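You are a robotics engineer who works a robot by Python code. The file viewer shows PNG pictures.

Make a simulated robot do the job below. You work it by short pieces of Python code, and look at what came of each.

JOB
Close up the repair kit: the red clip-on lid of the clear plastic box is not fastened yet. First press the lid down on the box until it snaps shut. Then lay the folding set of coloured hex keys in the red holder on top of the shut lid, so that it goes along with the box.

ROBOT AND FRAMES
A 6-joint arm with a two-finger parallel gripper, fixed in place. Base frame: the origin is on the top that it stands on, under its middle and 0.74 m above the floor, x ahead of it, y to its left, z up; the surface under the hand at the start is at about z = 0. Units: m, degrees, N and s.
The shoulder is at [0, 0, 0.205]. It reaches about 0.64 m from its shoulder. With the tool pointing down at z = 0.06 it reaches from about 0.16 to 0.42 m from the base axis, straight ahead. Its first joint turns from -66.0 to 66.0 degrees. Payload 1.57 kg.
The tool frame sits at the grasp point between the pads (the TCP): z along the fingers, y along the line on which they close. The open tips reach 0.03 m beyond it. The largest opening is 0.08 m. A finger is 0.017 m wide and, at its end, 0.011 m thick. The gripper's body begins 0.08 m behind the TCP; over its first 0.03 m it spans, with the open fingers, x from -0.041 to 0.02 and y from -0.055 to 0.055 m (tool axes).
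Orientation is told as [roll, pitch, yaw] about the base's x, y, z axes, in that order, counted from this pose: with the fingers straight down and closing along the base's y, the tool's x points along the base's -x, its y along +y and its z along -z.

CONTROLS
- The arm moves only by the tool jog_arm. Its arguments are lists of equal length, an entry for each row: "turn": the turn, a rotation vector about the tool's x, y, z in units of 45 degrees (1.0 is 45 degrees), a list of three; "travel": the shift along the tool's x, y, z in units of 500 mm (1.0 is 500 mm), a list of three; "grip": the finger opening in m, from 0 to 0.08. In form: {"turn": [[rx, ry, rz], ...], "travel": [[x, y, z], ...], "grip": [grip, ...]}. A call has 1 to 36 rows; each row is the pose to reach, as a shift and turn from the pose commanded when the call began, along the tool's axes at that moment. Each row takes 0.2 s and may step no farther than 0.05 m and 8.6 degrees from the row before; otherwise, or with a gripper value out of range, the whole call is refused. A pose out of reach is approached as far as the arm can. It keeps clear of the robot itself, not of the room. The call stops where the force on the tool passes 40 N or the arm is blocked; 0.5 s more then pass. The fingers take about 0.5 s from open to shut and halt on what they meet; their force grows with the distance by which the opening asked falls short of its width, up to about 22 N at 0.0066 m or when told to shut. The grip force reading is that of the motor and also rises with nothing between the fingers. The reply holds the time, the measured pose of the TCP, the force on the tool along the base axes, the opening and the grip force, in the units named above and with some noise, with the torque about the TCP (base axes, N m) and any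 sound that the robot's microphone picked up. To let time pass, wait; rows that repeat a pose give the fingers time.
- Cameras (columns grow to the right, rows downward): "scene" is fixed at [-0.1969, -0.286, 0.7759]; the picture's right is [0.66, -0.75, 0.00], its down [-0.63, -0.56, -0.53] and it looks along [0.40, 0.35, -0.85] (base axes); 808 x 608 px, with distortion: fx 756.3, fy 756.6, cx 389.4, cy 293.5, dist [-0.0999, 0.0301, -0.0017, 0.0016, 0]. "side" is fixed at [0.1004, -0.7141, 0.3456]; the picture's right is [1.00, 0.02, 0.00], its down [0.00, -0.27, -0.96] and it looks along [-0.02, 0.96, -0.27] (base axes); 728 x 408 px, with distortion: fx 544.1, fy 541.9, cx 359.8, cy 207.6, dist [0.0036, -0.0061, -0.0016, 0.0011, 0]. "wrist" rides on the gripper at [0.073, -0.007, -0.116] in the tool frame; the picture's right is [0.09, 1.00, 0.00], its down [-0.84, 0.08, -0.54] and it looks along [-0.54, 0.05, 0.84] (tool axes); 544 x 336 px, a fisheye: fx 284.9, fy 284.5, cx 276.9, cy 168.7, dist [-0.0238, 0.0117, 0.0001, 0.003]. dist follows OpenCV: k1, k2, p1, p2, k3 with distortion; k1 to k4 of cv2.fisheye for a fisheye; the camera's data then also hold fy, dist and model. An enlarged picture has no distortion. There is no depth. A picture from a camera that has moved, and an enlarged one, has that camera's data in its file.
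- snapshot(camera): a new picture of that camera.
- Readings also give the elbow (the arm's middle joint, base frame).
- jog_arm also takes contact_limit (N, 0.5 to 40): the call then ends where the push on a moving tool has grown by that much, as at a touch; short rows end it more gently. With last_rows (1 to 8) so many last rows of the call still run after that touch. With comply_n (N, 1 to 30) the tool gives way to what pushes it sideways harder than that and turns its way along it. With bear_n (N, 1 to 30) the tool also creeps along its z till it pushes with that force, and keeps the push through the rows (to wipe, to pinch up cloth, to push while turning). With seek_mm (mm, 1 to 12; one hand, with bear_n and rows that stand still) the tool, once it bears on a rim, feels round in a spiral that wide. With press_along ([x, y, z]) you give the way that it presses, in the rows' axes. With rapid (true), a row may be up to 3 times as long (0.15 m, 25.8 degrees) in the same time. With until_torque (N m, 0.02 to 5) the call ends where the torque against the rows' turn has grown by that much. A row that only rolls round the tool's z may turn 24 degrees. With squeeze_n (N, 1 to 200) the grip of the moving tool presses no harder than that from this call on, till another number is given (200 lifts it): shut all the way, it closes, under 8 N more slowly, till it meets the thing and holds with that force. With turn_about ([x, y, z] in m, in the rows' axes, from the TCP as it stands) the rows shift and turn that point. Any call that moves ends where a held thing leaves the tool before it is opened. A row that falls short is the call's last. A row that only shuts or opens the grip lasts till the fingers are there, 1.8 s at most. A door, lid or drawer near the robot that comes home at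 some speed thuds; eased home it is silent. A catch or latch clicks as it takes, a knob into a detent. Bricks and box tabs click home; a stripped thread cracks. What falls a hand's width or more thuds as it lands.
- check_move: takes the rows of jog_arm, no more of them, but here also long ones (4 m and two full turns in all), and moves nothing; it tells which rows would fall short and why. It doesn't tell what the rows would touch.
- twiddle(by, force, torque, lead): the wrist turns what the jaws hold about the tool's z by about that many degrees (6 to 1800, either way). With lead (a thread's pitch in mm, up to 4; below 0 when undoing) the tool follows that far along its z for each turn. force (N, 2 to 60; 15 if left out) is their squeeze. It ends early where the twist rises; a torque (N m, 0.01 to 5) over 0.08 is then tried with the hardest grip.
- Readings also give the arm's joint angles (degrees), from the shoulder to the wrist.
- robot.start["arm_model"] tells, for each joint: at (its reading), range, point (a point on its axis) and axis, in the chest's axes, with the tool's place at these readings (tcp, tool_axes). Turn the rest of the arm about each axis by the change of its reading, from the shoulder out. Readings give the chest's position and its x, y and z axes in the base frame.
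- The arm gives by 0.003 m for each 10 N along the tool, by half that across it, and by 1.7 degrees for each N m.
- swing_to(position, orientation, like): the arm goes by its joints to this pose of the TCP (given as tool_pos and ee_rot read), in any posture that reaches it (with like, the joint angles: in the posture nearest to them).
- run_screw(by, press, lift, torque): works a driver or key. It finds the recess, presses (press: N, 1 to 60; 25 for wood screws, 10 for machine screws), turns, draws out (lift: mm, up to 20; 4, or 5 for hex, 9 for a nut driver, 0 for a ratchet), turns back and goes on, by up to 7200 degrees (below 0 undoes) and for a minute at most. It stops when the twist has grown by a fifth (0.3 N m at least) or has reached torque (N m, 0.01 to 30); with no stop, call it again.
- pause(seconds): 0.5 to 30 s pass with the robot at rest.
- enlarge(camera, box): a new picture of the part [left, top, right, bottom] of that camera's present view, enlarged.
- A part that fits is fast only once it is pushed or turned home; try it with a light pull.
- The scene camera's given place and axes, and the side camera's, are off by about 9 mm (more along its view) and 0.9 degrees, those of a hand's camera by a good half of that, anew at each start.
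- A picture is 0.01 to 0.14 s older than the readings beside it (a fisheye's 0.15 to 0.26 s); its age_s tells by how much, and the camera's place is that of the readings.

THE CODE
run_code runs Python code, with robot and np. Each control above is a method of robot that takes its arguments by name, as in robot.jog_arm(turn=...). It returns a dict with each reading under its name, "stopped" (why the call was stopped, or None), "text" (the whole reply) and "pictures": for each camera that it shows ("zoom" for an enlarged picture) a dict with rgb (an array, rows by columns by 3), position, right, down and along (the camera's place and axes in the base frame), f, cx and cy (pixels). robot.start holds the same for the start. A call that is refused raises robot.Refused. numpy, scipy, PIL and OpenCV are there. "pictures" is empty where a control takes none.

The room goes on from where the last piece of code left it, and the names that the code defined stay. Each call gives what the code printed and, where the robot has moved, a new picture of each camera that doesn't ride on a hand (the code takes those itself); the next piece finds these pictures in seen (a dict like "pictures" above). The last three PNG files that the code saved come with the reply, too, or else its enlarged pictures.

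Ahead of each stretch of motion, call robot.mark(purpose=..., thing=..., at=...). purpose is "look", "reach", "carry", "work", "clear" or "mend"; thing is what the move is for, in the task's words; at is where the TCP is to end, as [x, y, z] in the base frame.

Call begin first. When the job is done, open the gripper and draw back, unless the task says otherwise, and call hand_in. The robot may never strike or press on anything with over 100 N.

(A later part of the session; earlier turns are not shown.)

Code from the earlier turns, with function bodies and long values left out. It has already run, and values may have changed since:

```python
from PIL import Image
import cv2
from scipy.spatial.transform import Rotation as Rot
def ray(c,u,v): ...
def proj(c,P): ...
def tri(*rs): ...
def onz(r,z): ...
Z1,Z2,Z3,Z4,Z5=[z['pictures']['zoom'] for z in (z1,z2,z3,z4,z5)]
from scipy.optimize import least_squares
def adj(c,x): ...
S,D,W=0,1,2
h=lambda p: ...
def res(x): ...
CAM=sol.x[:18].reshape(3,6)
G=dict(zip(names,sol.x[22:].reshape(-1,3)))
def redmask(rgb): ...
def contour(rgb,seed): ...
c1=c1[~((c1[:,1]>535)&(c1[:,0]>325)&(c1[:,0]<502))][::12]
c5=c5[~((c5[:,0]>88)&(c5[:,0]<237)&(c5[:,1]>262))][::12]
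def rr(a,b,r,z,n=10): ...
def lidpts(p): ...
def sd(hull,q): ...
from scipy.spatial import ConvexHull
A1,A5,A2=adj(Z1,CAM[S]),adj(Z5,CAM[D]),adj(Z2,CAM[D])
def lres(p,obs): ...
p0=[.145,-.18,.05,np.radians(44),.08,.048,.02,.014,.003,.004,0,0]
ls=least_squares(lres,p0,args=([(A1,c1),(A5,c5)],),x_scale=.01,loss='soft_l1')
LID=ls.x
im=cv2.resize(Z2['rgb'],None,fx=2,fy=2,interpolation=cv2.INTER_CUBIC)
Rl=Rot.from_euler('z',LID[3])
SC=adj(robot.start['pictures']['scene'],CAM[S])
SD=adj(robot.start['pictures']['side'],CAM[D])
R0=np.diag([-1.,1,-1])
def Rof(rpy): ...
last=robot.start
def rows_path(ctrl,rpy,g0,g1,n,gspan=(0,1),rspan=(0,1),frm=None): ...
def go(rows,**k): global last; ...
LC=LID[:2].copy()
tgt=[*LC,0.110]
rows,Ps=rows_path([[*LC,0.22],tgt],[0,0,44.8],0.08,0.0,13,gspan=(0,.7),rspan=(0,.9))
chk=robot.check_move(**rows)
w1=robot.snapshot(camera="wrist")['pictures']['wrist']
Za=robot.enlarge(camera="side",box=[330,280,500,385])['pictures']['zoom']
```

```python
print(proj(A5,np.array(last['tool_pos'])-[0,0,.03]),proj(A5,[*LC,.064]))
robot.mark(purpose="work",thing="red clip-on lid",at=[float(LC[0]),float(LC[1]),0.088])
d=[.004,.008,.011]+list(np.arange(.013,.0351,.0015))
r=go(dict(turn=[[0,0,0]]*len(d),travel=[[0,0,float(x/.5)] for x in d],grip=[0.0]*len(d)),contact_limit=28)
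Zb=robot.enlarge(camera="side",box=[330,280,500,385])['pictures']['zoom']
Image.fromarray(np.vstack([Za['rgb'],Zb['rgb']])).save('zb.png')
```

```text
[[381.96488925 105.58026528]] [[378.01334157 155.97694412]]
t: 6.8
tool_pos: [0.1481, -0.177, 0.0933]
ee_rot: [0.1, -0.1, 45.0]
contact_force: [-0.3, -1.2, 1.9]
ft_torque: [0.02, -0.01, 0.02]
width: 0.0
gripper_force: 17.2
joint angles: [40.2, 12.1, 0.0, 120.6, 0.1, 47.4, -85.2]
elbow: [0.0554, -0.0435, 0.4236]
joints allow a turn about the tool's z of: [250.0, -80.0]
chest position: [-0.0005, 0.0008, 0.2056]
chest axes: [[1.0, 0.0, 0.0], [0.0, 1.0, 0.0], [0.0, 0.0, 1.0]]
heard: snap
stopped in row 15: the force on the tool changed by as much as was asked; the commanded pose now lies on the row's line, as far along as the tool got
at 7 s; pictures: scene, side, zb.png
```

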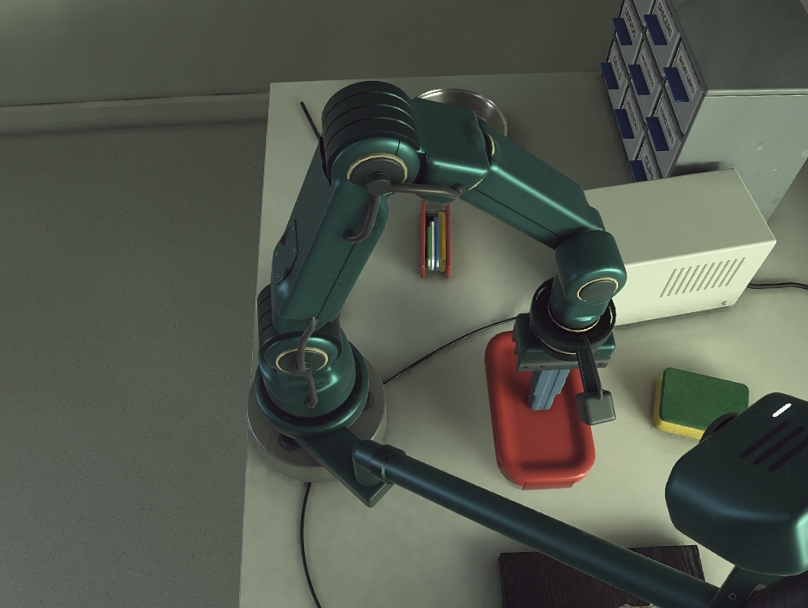

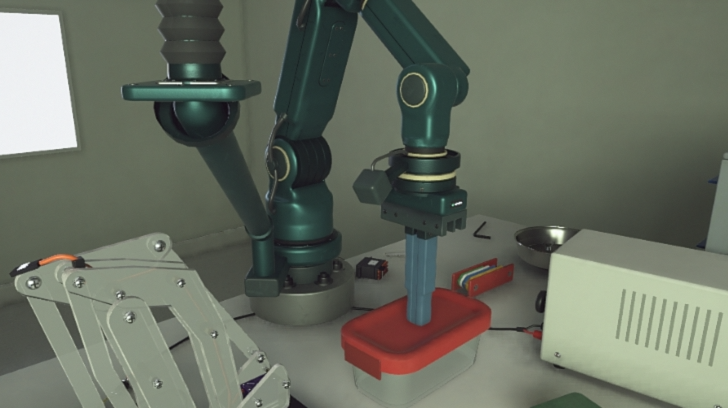

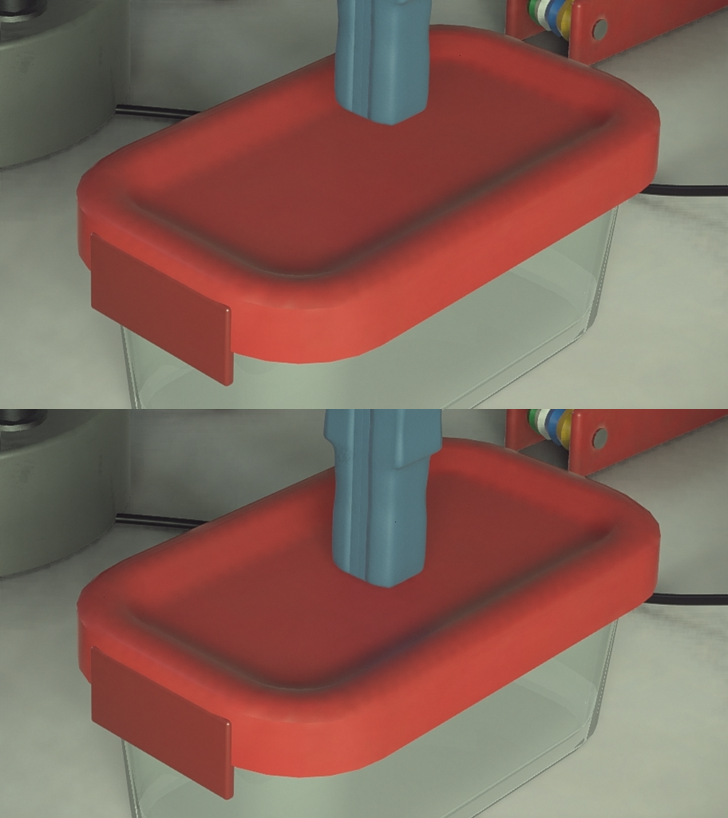

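```python
def edges(rgb,cols):
    m=redmask(rgb);return np.array([[np.where(m[:,c])[0].min(),np.where(m[:,c])[0].max()] for c in cols])
cols=[100,150,200,260,300,460,490,630,650]
print(np.c_[cols,edges(Zb['rgb'],cols)-edges(Za['rgb'],cols)])
HC=np.mean([G[k] for k in('hLf','hLn','hRf','hRn')],0);ax=(G['hLf']+G['hRf']-G['hLn']-G['hRn'])/2
HY=np.degrees(np.arctan2(ax[1],ax[0]));print(HC,HY,np.linalg.norm(ax))
pre=[HC[0],HC[1],0.085]
rows,Ps=rows_path([[*LC,0.19],[0.19,0.0,0.19],[HC[0],HC[1],0.17],pre],[0,0,HY],0.0,0.06,15,gspan=(.25,.75))
print(Ps.round(3))
a,b=G['ps1'][:2],G['ps2'][:2]
def dseg(p):
    t=np.clip((p-a)@(b-a)/((b-a)@(b-a)),0,1);return np.linalg.norm(p-a-t*(b-a))
print([round(dseg(p[:2]),3) for p in Ps])
print(robot.check_move(**rows)['text'])
```

```text
[[100   4   5]
 [150   4   4]
 [200   4   5]
 [260   5   5]
 [300   4   5]
 [460   4   5]
 [490   4   5]
 [630   0   4]
 [650   0   5]]
[0.26570941 0.05939321 0.02767994] 40.58854651316481 0.10194360820092634
[[ 0.148 -0.177  0.098]
 [ 0.149 -0.175  0.111]
 [ 0.151 -0.167  0.128]
 [ 0.155 -0.15   0.145]
 [ 0.164 -0.125  0.159]
 [ 0.176 -0.091  0.169]
 [ 0.192 -0.055  0.173]
 [ 0.209 -0.02   0.17 ]
 [ 0.227  0.01   0.162]
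 [ 0.242  0.033  0.15 ]
 [ 0.254  0.048  0.133]
 [ 0.261  0.055  0.116]
 [ 0.265  0.059  0.101]
 [ 0.266  0.059  0.089]
 [ 0.266  0.059  0.085]]
[np.float64(0.143), np.float64(0.142), np.float64(0.14), np.float64(0.135), np.float64(0.13), np.float64(0.131), np.float64(0.139), np.float64(0.147), np.float64(0.151), np.float64(0.153), np.float64(0.156), np.float64(0.158), np.float64(0.158), np.float64(0.159), np.float64(0.159)]
every row is in reach
at 7 s; pictures: scene, side
```

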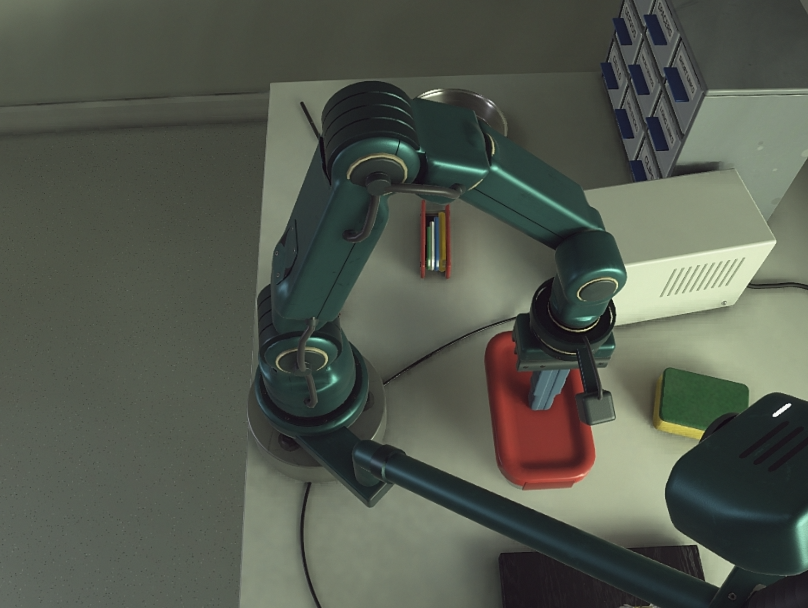

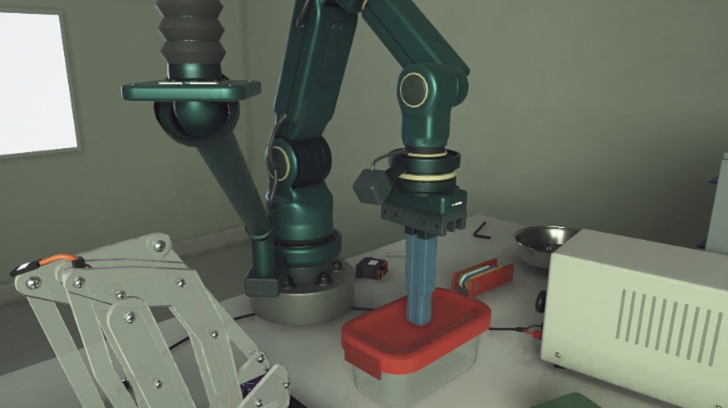

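```python
pre=[float(HC[0]),float(HC[1]),0.078]
rows,Ps=rows_path([[*LC,0.16],[0.19,0.0,0.16],[HC[0],HC[1],0.145],pre],[0,0,HY],0.0,0.06,14,gspan=(.25,.75))
robot.mark(purpose="reach",thing="folding set of hex keys",at=[pre[0],pre[1],0.036])
r=go(rows)
w2=robot.snapshot(camera="wrist")['pictures']['wrist']
Image.fromarray(w2['rgb']).resize((1088,672),Image.LANCZOS).save('w2.png')
Zc=robot.enlarge(camera="side",box=[420,215,560,305])['pictures']['zoom']
Zd=robot.enlarge(camera="scene",box=[375,160,505,290])['pictures']['zoom']
Image.fromarray(Zc['rgb']).save('zc.png');Image.fromarray(Zd['rgb']).save('zd.png')
```

```text
t: 10.2
tool_pos: [0.267, 0.058, 0.0761]
ee_rot: [-0.2, 0.1, 40.3]
contact_force: [0.6, -0.7, 0.3]
ft_torque: [0.0, 0.0, 0.04]
width: 0.0604
gripper_force: 0.0
joint angles: [-20.9, 23.6, 0.0, 109.1, -0.3, 47.4, -19.2]
elbow: [0.1062, 0.0417, 0.4035]
joints allow a turn about the tool's z of: [190.0, -150.0]
chest position: [-0.0005, 0.0008, 0.2056]
chest axes: [[1.0, 0.0, 0.0], [0.0, 1.0, 0.0], [0.0, 0.0, 1.0]]
at 10 s; pictures: scene, side, w2.png, zc.png, zd.png
```

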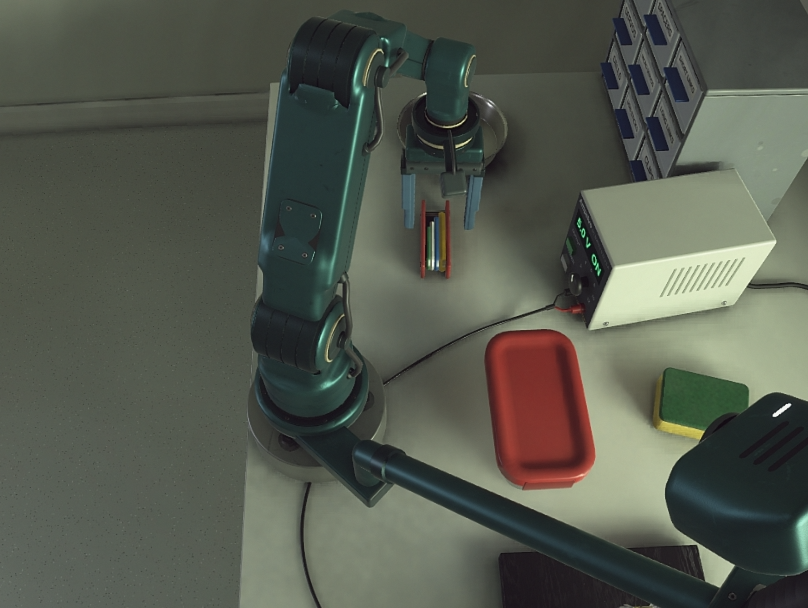

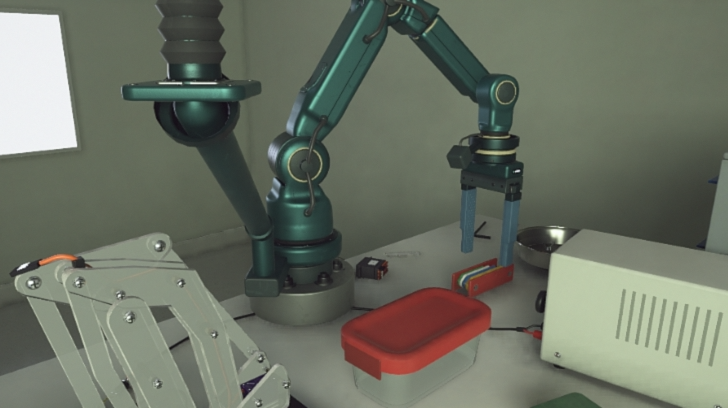

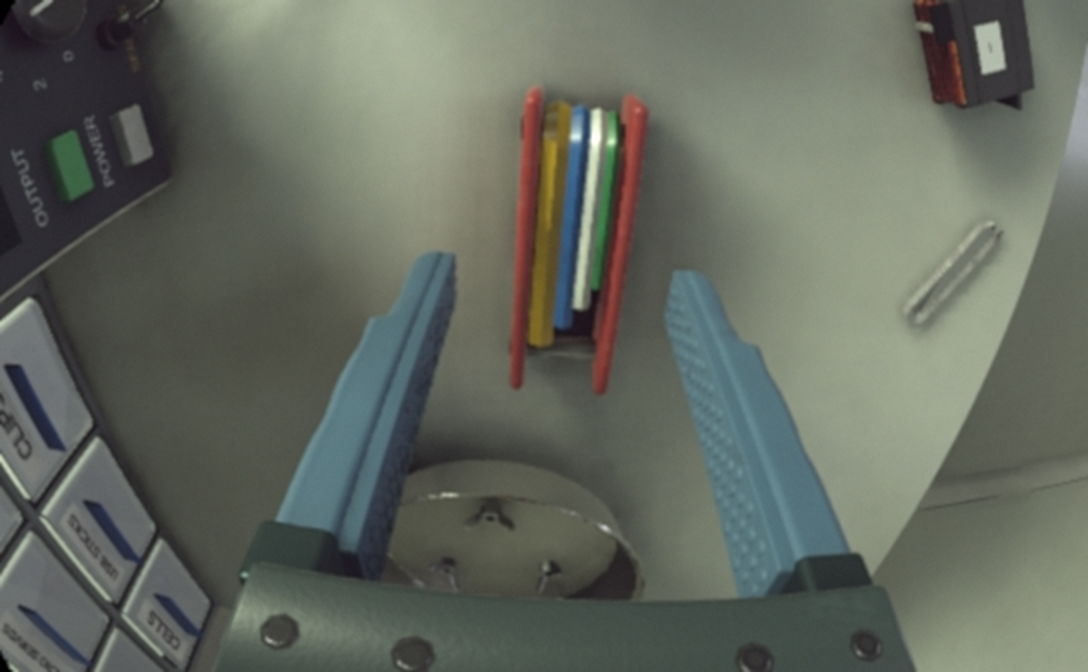

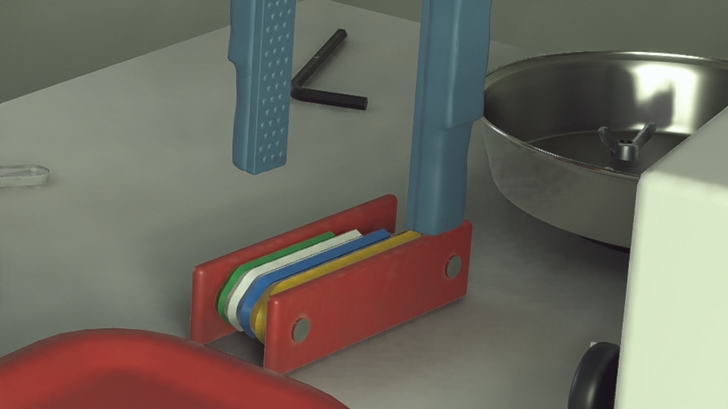

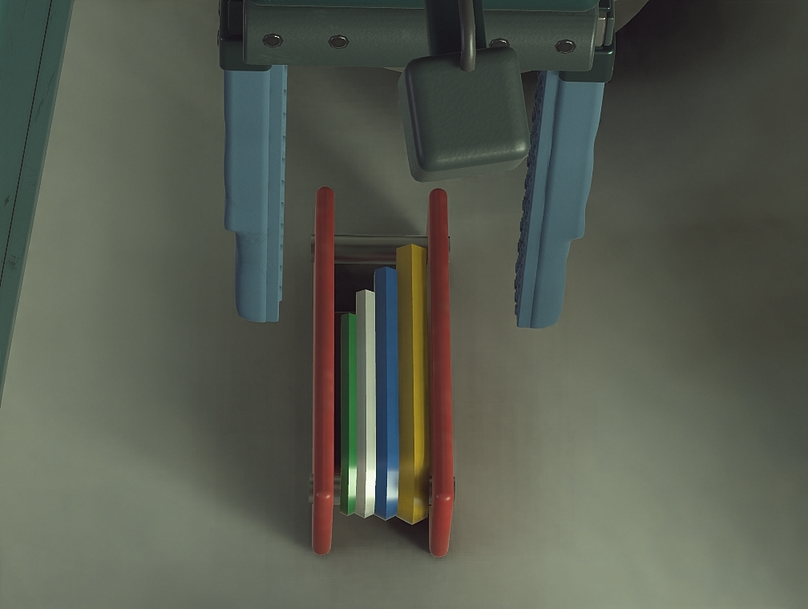

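```python
Rs=Rof(robot.start['ee_rot'])
def adjw(c,rd):
    Q=Rof(rd['ee_rot'])@Rs.T
    return adj(c,np.r_[Q@CAM[W][:3],Q@CAM[W][3:]])
aw=adjw(w2,last)
q=np.array([onz(ray(aw,*h(p)),0.028) for p in [(600,390),(641,107),(516,385),(533,96)]])
print(q.round(4),q.mean(0)); ax2=(q[0]+q[2]-q[1]-q[3])/2;print(np.degrees(np.arctan2(ax2[1],ax2[0])))
Rt=Rof(last['ee_rot']);p=np.array(last['tool_pos'])
for c,i in((Zc,D),(Zd,S)):
    print([proj(adj(c,CAM[i]),p+Rt@[.008,sy*.0302,.03]).round(1) for sy in(1,-1)])
```

```text
[[0.293  0.1038 0.028 ]
 [0.2179 0.039  0.028 ]
 [0.3127 0.0813 0.028 ]
 [0.2373 0.016  0.028 ]] [0.26523768 0.0600318  0.028     ]
40.841717765729534
[array([[256.9, 175. ]]), array([[403.8, 226.3]])]
[array([[277.4, 317.6]]), array([[510.1, 322.4]])]
at 10 s; pictures: none, as the robot has not moved
```

```python
frm=dict(tool_pos=(np.array(last['tool_pos'])+np.array(pre))/2,ee_rot=[0,0,40.5])
gp=[0.2650,0.0596,0.0372]
rows,Ps=rows_path([gp],[0,0,40.7],0.06,0.06,5,frm=frm)
rows['turn'].append(rows['turn'][-1]);rows['travel'].append(rows['travel'][-1]);rows['grip'].append(0.0)
robot.mark(purpose="reach",thing="folding set of hex keys",at=gp)
r=go(rows);grasp=r
w3=robot.snapshot(camera="wrist")['pictures']['wrist']
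Image.fromarray(w3['rgb']).resize((1088,672),Image.LANCZOS).save('w3.png')
Ze=robot.enlarge(camera="side",box=[420,215,560,305])['pictures']['zoom']
Image.fromarray(Ze['rgb']).save('ze.png')
```

```text
t: 12.0
tool_pos: [0.265, 0.0594, 0.0364]
ee_rot: [-0.1, 0.1, 40.8]
contact_force: [-0.2, 0.2, -0.5]
ft_torque: [-0.04, 0.06, 0.04]
width: 0.0353
gripper_force: 22.3
joint angles: [-21.4, 29.7, 0.0, 113.0, -0.3, 37.4, -19.1]
elbow: [0.1249, 0.0501, 0.3895]
joints allow a turn about the tool's z of: [190.0, -150.0]
chest position: [-0.0005, 0.0008, 0.2056]
chest axes: [[1.0, 0.0, 0.0], [0.0, 1.0, 0.0], [0.0, 0.0, 1.0]]
at 12 s; pictures: scene, side, w3.png, ze.png
```

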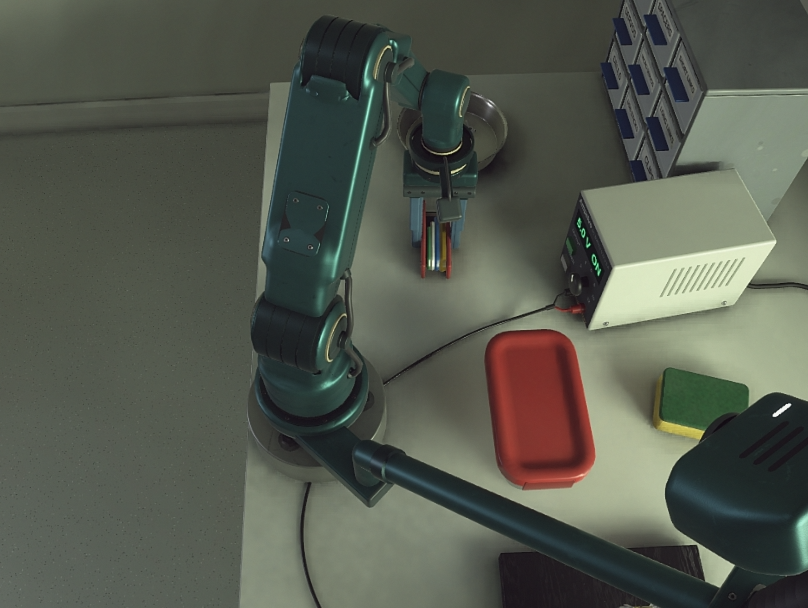

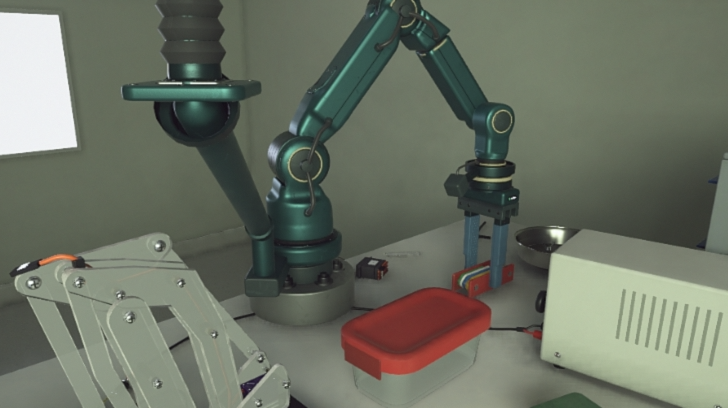

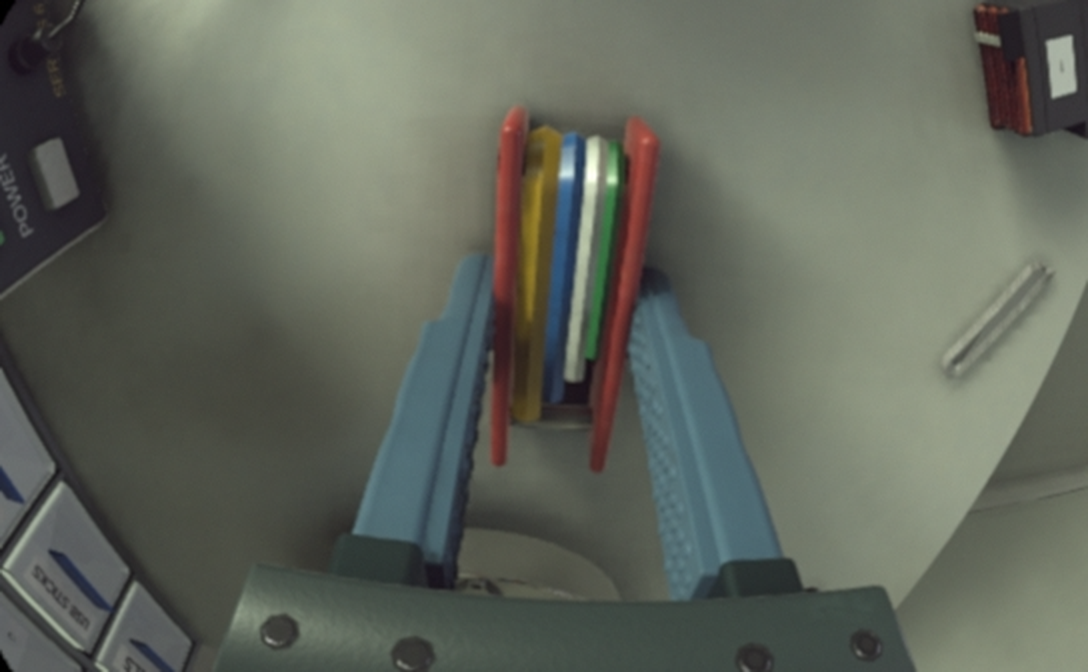

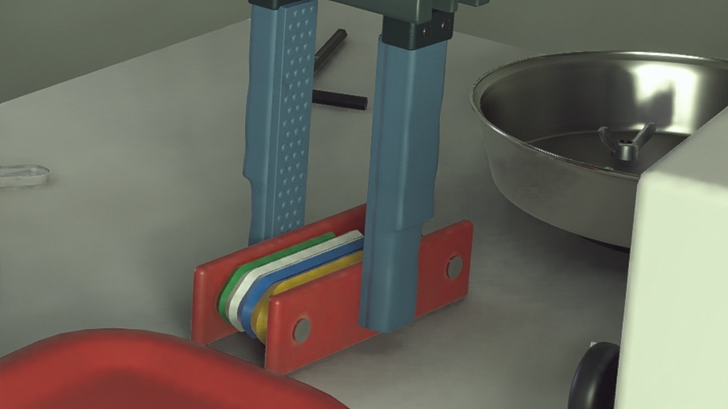

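```python
over=[float(LC[0]),float(LC[1]),0.113]
rows,Ps=rows_path([[gp[0],gp[1],0.17],[0.20,0.0,0.175],[*LC,0.175],over],[0,0,44.8],0.0,0.0,17)
print(Ps.round(3))
robot.mark(purpose="carry",thing="folding set of hex keys",at=[over[0],over[1],0.100])
r=go(rows)
w4=robot.snapshot(camera="wrist")['pictures']['wrist']
Image.fromarray(w4['rgb']).resize((1088,672),Image.LANCZOS).save('w4.png')
Zf=robot.enlarge(camera="side",box=[325,265,505,385])['pictures']['zoom']
Image.fromarray(Zf['rgb']).save('zf.png')
```

```text
[[ 0.265  0.059  0.042]
 [ 0.264  0.059  0.056]
 [ 0.263  0.057  0.075]
 [ 0.258  0.052  0.097]
 [ 0.251  0.043  0.118]
 [ 0.24   0.027  0.136]
 [ 0.227  0.006  0.15 ]
 [ 0.212 -0.021  0.159]
 [ 0.196 -0.053  0.163]
 [ 0.182 -0.085  0.162]
 [ 0.169 -0.115  0.158]
 [ 0.16  -0.141  0.15 ]
 [ 0.153 -0.159  0.141]
 [ 0.15  -0.17   0.131]
 [ 0.148 -0.176  0.122]
 [ 0.148 -0.177  0.115]
 [ 0.148 -0.177  0.113]]
t: 14.0
tool_pos: [0.226, 0.0054, 0.15]
ee_rot: [-0.2, -0.1, 42.2]
contact_force: [0.0, 0.5, -0.5]
ft_torque: [0.03, 0.01, 0.0]
width: 0.0
gripper_force: 16.9
joint angles: [-11.8, 4.1, 0.0, 112.4, -0.2, 63.4, -30.2]
elbow: [0.0409, 0.0069, 0.4301]
joints allow a turn about the tool's z of: [200.0, -140.0]
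chest position: [-0.0005, 0.0008, 0.2056]
chest axes: [[1.0, 0.0, 0.0], [0.0, 1.0, 0.0], [0.0, 0.0, 1.0]]
stopped in row 8: the held thing left the tool; the commanded pose is now the measured one
at 14 s; pictures: scene, side, w4.png, zf.png
```

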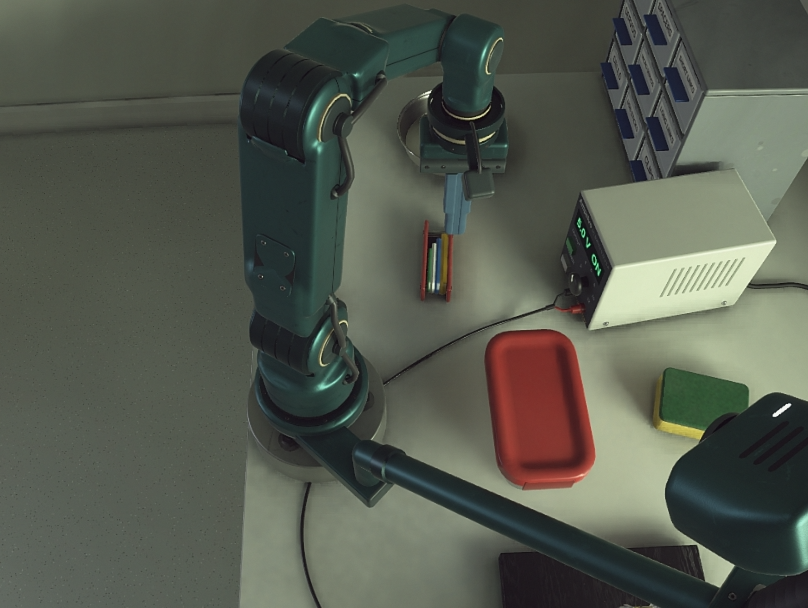

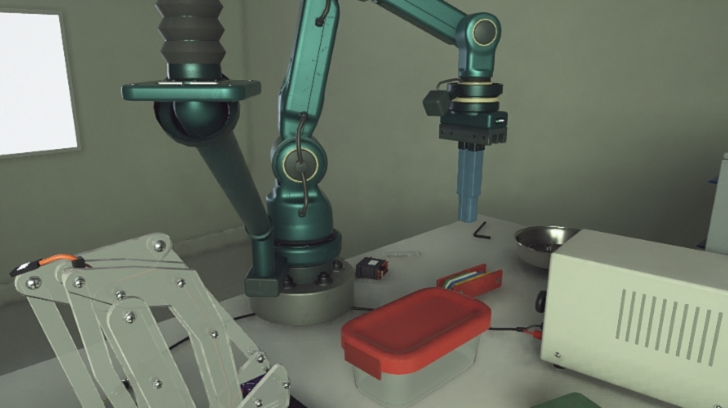

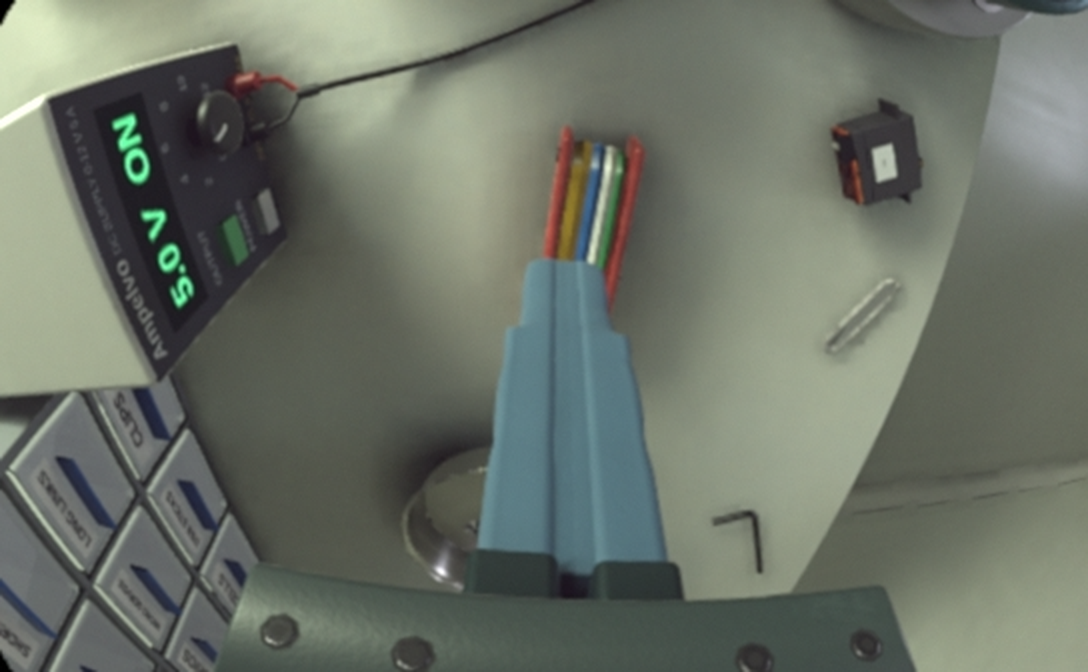

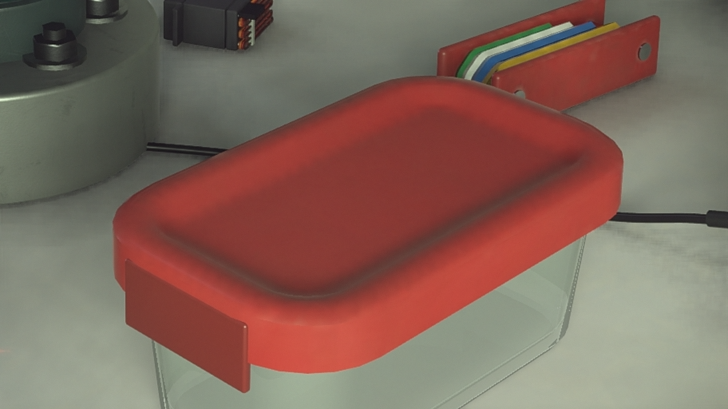

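```python
Zg=robot.enlarge(camera="scene",box=[385,208,490,313])['pictures']['zoom']
Zh=robot.enlarge(camera="side",box=[420,250,520,310])['pictures']['zoom']
print({k:v for k,v in last.items() if k not in('pictures','text')})
```

```text
{'stopped': 'stopped in row 8: the held thing left the tool; the commanded pose is now the measured one', 't': 14.0, 'tool_pos': [0.226, 0.0054, 0.15], 'ee_rot': [-0.2, -0.1, 42.2], 'contact_force': [0.0, 0.5, -0.5], 'ft_torque': [0.03, 0.01, 0.0], 'width': 0.0, 'gripper_force': 16.9, 'joint angles': [-11.8, 4.1, 0.0, 112.4, -0.2, 63.4, -30.2], 'elbow': [0.0409, 0.0069, 0.4301], "joints allow a turn about the tool's z of": [200.0, -140.0], 'chest position': [-0.0005, 0.0008, 0.2056], 'chest axes': [[1.0, 0.0, 0.0], [0.0, 1.0, 0.0], [0.0, 0.0, 1.0]], 'stopped in row 8': 'the held thing left the tool; the commanded pose is now the measured one'}
at 14 s; pictures: 038_zoom.png, 039_zoom.png
```

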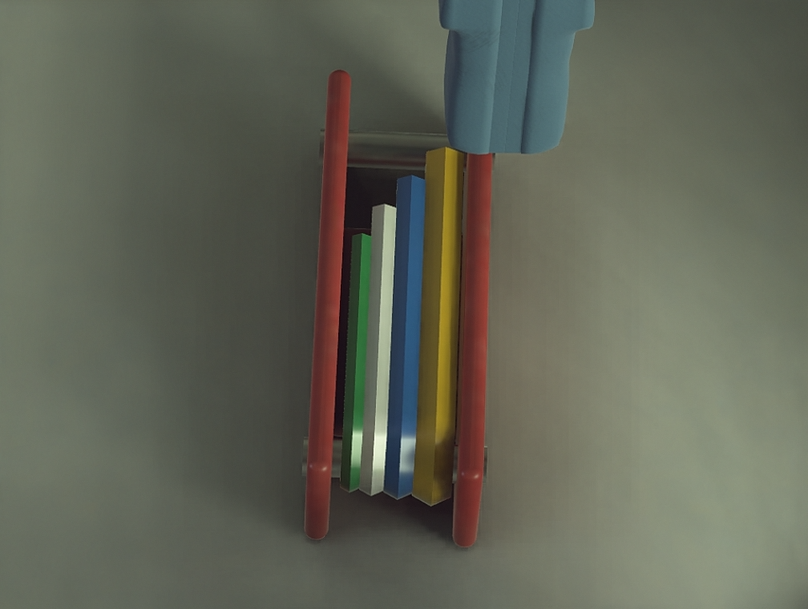

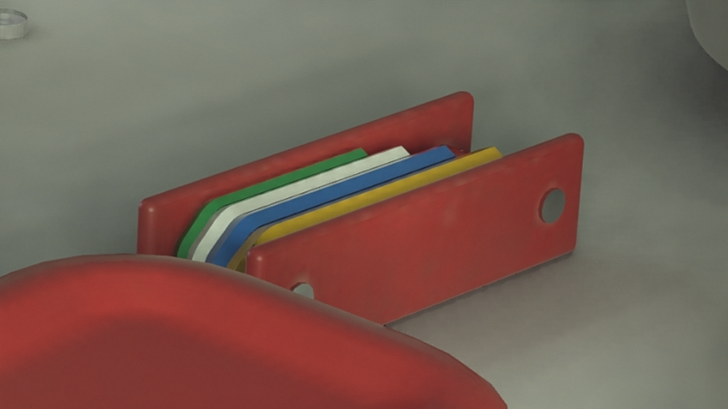

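```python
Ag,Ah=adj(Zg,CAM[S]),adj(Zh,CAM[D])
Lf,e1=tri(ray(Ag,340,74),ray(Ah,466,95));Ln,e2=tri(ray(Ag,319,468),ray(Ah,146,204));Rn,e3=tri(ray(Ag,470,475),ray(Ah,256,251))
print(Lf,Ln,Rn,e1,e2,e3)
HC2=(Lf+Rn)/2;a=Lf-Ln;HY2=np.degrees(np.arctan2(a[1],a[0]));print(HC2,HY2,np.linalg.norm(a))
aw=adjw(w4,last);print([onz(ray(aw,*h(p)),.028).round(4) for p in[(639,150),(566,136)]])
```

```text
[0.2718 0.0794 0.0277] [0.1919 0.0164 0.0274] [ 0.2115 -0.0075  0.0274] [0.0, 0.0] [0.0, 0.0] [0.0003, 0.0003]
[0.24165 0.03595 0.02755] 38.255270715833234 0.1017501842750174
[array([0.1928, 0.0154, 0.028 ]), array([ 0.2114, -0.0094,  0.028 ])]
at 14 s; pictures: none, as the robot has not moved
```

```python
u=np.array([np.cos(np.radians(HY2)),np.sin(np.radians(HY2))])
c=np.array([0.2415,0.0357])-0.003*u
gp2=[float(c[0]),float(c[1]),0.0342]
rows,Ps=rows_path([[gp2[0],gp2[1],0.12],[gp2[0],gp2[1],0.08],gp2],[0,0,HY2],0.0,0.06,9,gspan=(0,.25),rspan=(0,.7))
rows['turn'].append(rows['turn'][-1]);rows['travel'].append(rows['travel'][-1]);rows['grip'].append(0.0)
robot.mark(purpose="mend",thing="folding set of hex keys",at=gp2)
r=go(rows);grasp=r
w5=robot.snapshot(camera="wrist")['pictures']['wrist']
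Image.fromarray(w5['rgb']).resize((1088,672),Image.LANCZOS).save('w5.png')
Zi=robot.enlarge(camera="side",box=[420,250,520,310])['pictures']['zoom']
Image.fromarray(Zi['rgb']).save('zi.png')
Zj=robot.enlarge(camera="scene",box=[385,208,490,313])['pictures']['zoom']
Image.fromarray(Zj['rgb']).save('zj.png')
```

```text
t: 16.8
tool_pos: [0.2391, 0.0332, 0.0322]
ee_rot: [-0.1, 0.1, 38.3]
contact_force: [0.3, -0.3, 0.2]
ft_torque: [0.01, 0.02, 0.04]
width: 0.0356
gripper_force: 22.0
joint angles: [-17.8, 25.2, 0.0, 123.3, -0.1, 31.5, -20.4]
elbow: [0.1119, 0.0347, 0.3985]
joints allow a turn about the tool's z of: [190.0, -150.0]
chest position: [-0.0005, 0.0008, 0.2056]
chest axes: [[1.0, 0.0, 0.0], [0.0, 1.0, 0.0], [0.0, 0.0, 1.0]]
at 17 s; pictures: scene, side, w5.png, zi.png, zj.png
```

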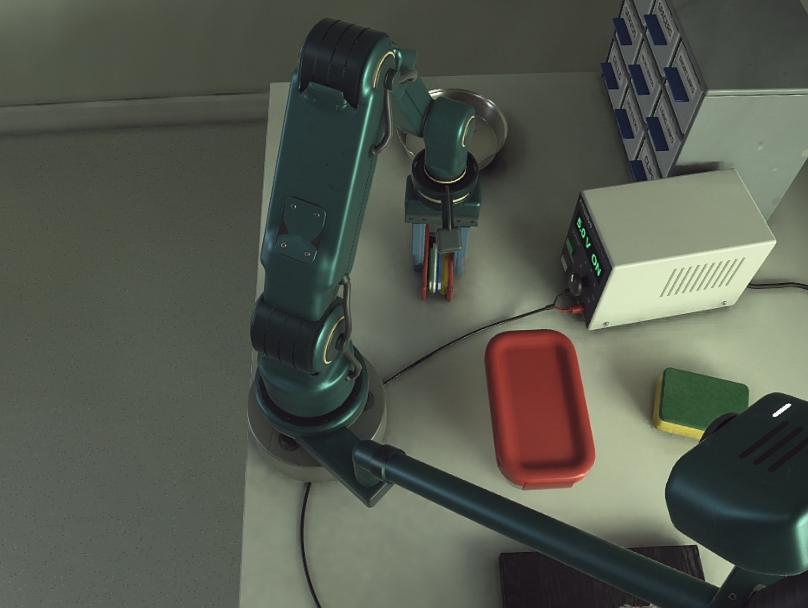

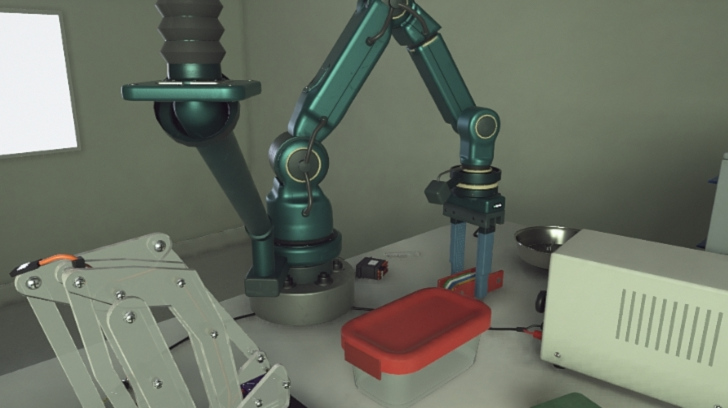

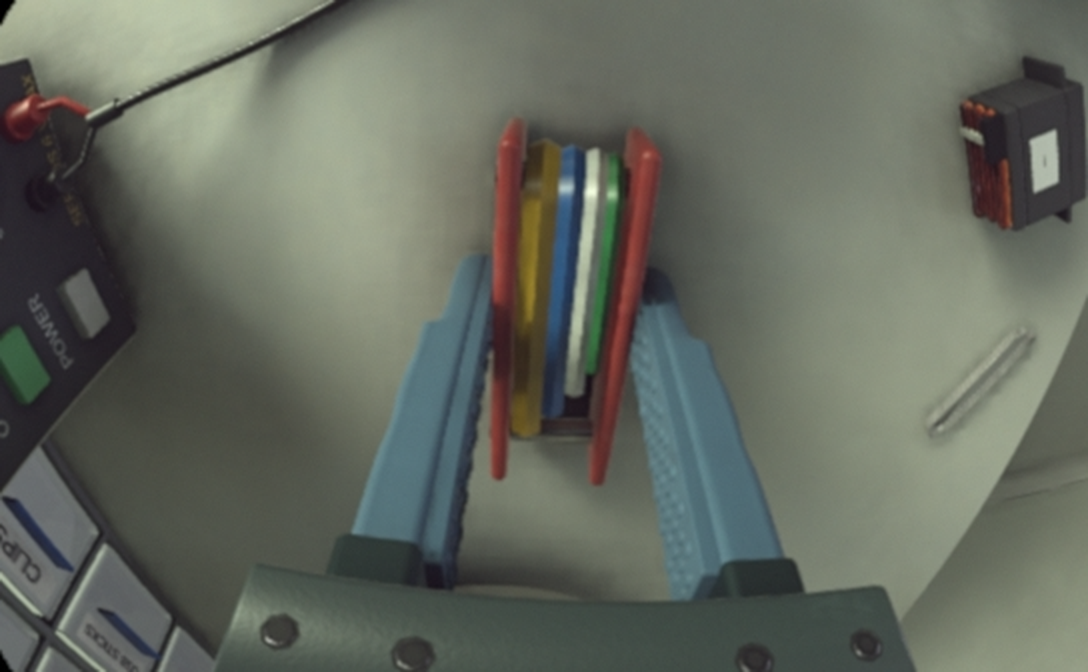

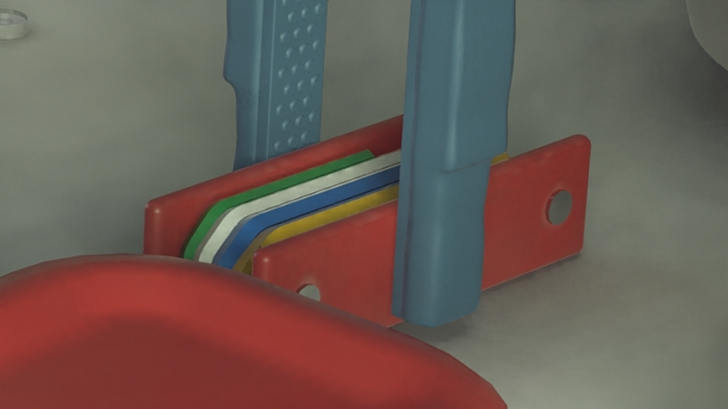

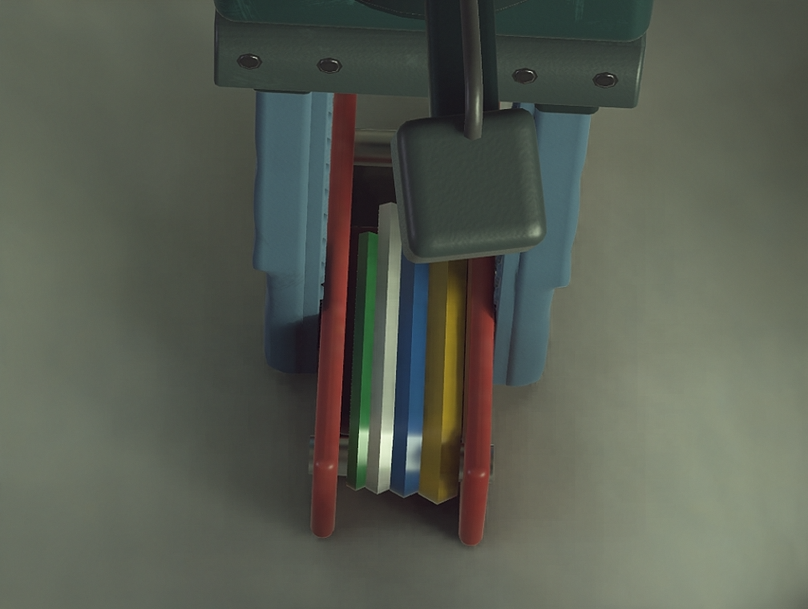

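```python
robot.mark(purpose="carry",thing="folding set of hex keys",at=[over[0],over[1],0.096])
p=np.array(last['tool_pos'])
rows,Ps=rows_path([p+[0,0,0.02]],last['ee_rot'],0,0,5)
r=go(rows)
w6=robot.snapshot(camera="wrist")['pictures']['wrist']
Image.fromarray(np.hstack([w5['rgb'][30:280,200:380],w6['rgb'][30:280,200:380]])).resize((1080,750),Image.LANCZOS).save('w6.png')
Zk=robot.enlarge(camera="side",box=[420,240,520,300])['pictures']['zoom']
Image.fromarray(Zk['rgb']).save('zk.png')
```

```text
t: 18.1
tool_pos: [0.2392, 0.0344, 0.0529]
ee_rot: [-0.1, 0.1, 38.3]
contact_force: [0.6, -0.6, -0.8]
ft_torque: [-0.05, 0.03, -0.02]
width: 0.0356
gripper_force: 22.2
joint angles: [-17.7, 21.1, 0.0, 122.1, -0.1, 36.7, -20.4]
elbow: [0.0977, 0.0309, 0.4082]
joints allow a turn about the tool's z of: [190.0, -150.0]
chest position: [-0.0005, 0.0008, 0.2056]
chest axes: [[1.0, 0.0, 0.0], [0.0, 1.0, 0.0], [0.0, 0.0, 1.0]]
at 18 s; pictures: scene, side, w6.png, zk.png
```

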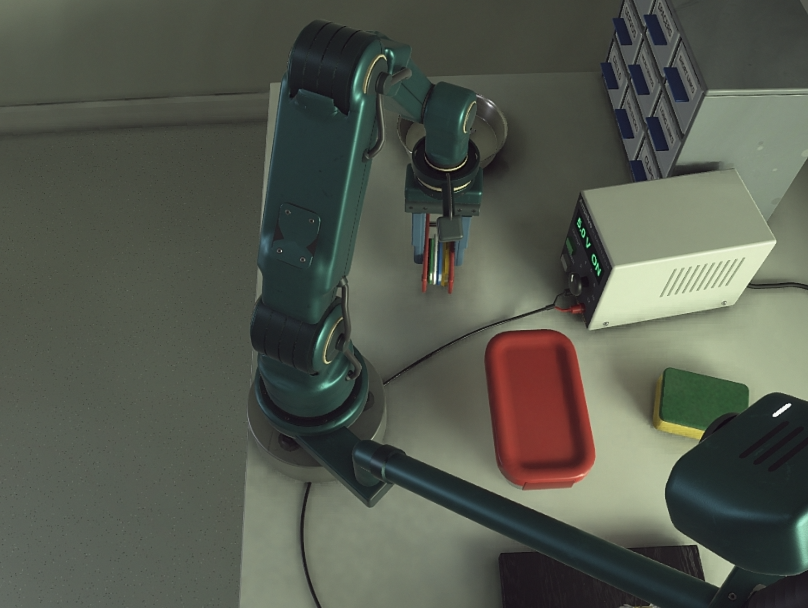

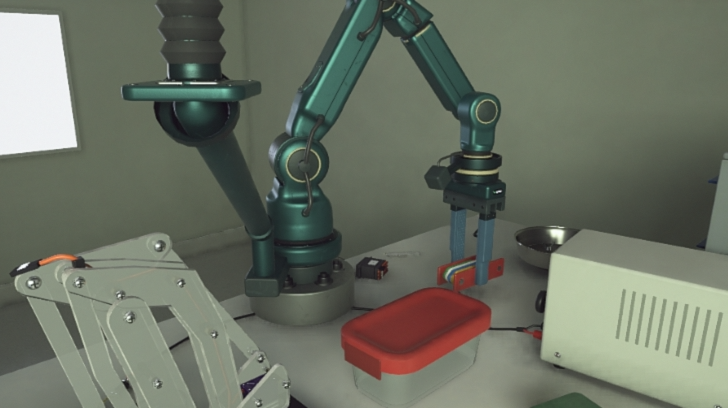

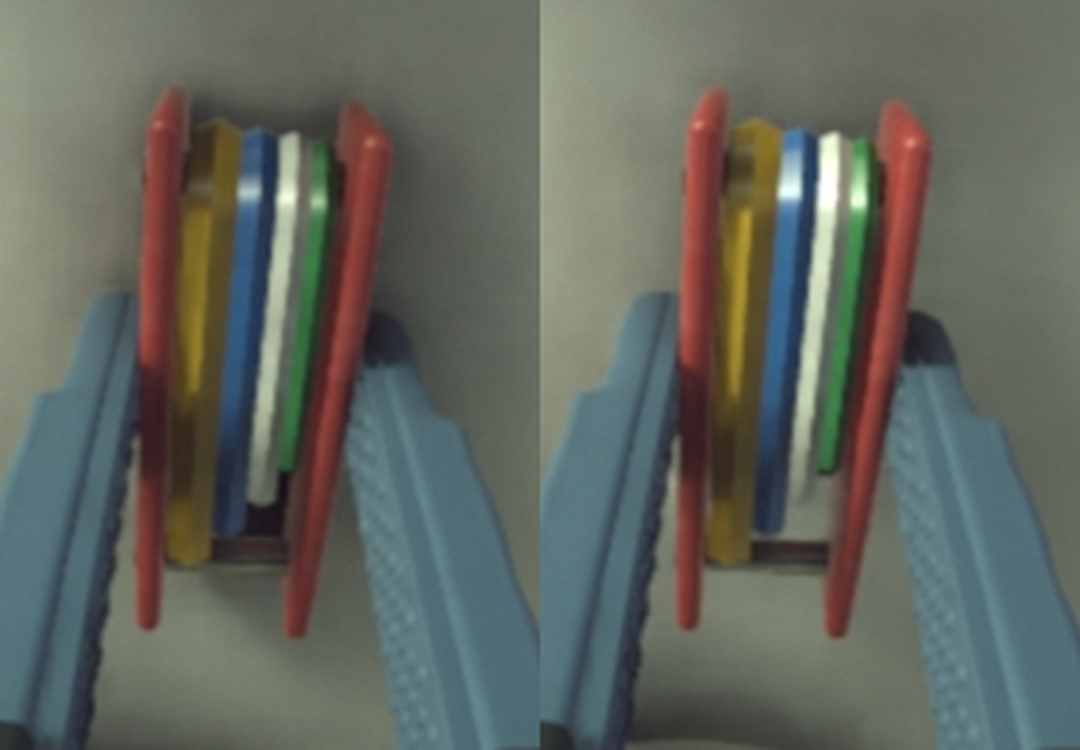

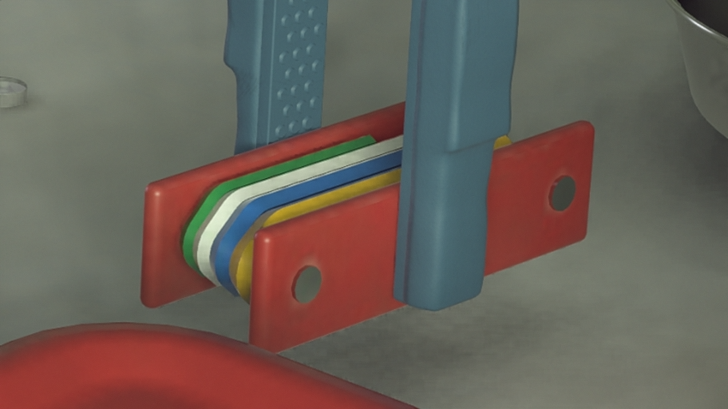

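```python
ul=np.array([np.cos(LID[3]),np.sin(LID[3])]);pc=LC-0.003*ul
over=[float(pc[0]),float(pc[1]),0.106]
rows,Ps=rows_path([[0.232,0.025,0.125],[0.20,-0.03,0.135],[*pc,0.14],over],[0,0,44.8],0.0,0.0,18)
print(Ps.round(3))
robot.mark(purpose="carry",thing="folding set of hex keys",at=[over[0],over[1],0.0955])
r=go(rows)
w7=robot.snapshot(camera="wrist")['pictures']['wrist']
Image.fromarray(w7['rgb']).resize((1088,672),Image.LANCZOS).save('w7.png')
Zl=robot.enlarge(camera="side",box=[325,265,505,385])['pictures']['zoom']
Image.fromarray(Zl['rgb']).save('zl.png')
```

```text
[[ 0.239  0.034  0.055]
 [ 0.238  0.033  0.062]
 [ 0.236  0.03   0.072]
 [ 0.233  0.025  0.084]
 [ 0.229  0.017  0.095]
 [ 0.222  0.004  0.106]
 [ 0.214 -0.013  0.115]
 [ 0.204 -0.034  0.122]
 [ 0.193 -0.059  0.127]
 [ 0.182 -0.085  0.129]
 [ 0.172 -0.111  0.129]
 [ 0.162 -0.135  0.127]
 [ 0.155 -0.154  0.124]
 [ 0.15  -0.167  0.12 ]
 [ 0.147 -0.175  0.115]
 [ 0.146 -0.178  0.11 ]
 [ 0.146 -0.179  0.107]
 [ 0.146 -0.179  0.106]]
t: 22.1
tool_pos: [0.1448, -0.1804, 0.1069]
ee_rot: [0.2, -0.2, 44.8]
contact_force: [-0.7, -0.4, -2.0]
ft_torque: [-0.02, 0.05, -0.02]
width: 0.0356
gripper_force: 21.6
joint angles: [41.2, 10.1, 0.0, 118.6, 0.1, 51.4, -86.0]
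elbow: [0.0451, -0.0397, 0.4257]
joints allow a turn about the tool's z of: [250.0, -80.0]
chest position: [-0.0005, 0.0008, 0.2056]
chest axes: [[1.0, 0.0, 0.0], [0.0, 1.0, 0.0], [0.0, 0.0, 1.0]]
at 22 s; pictures: scene, side, w7.png, zl.png
```

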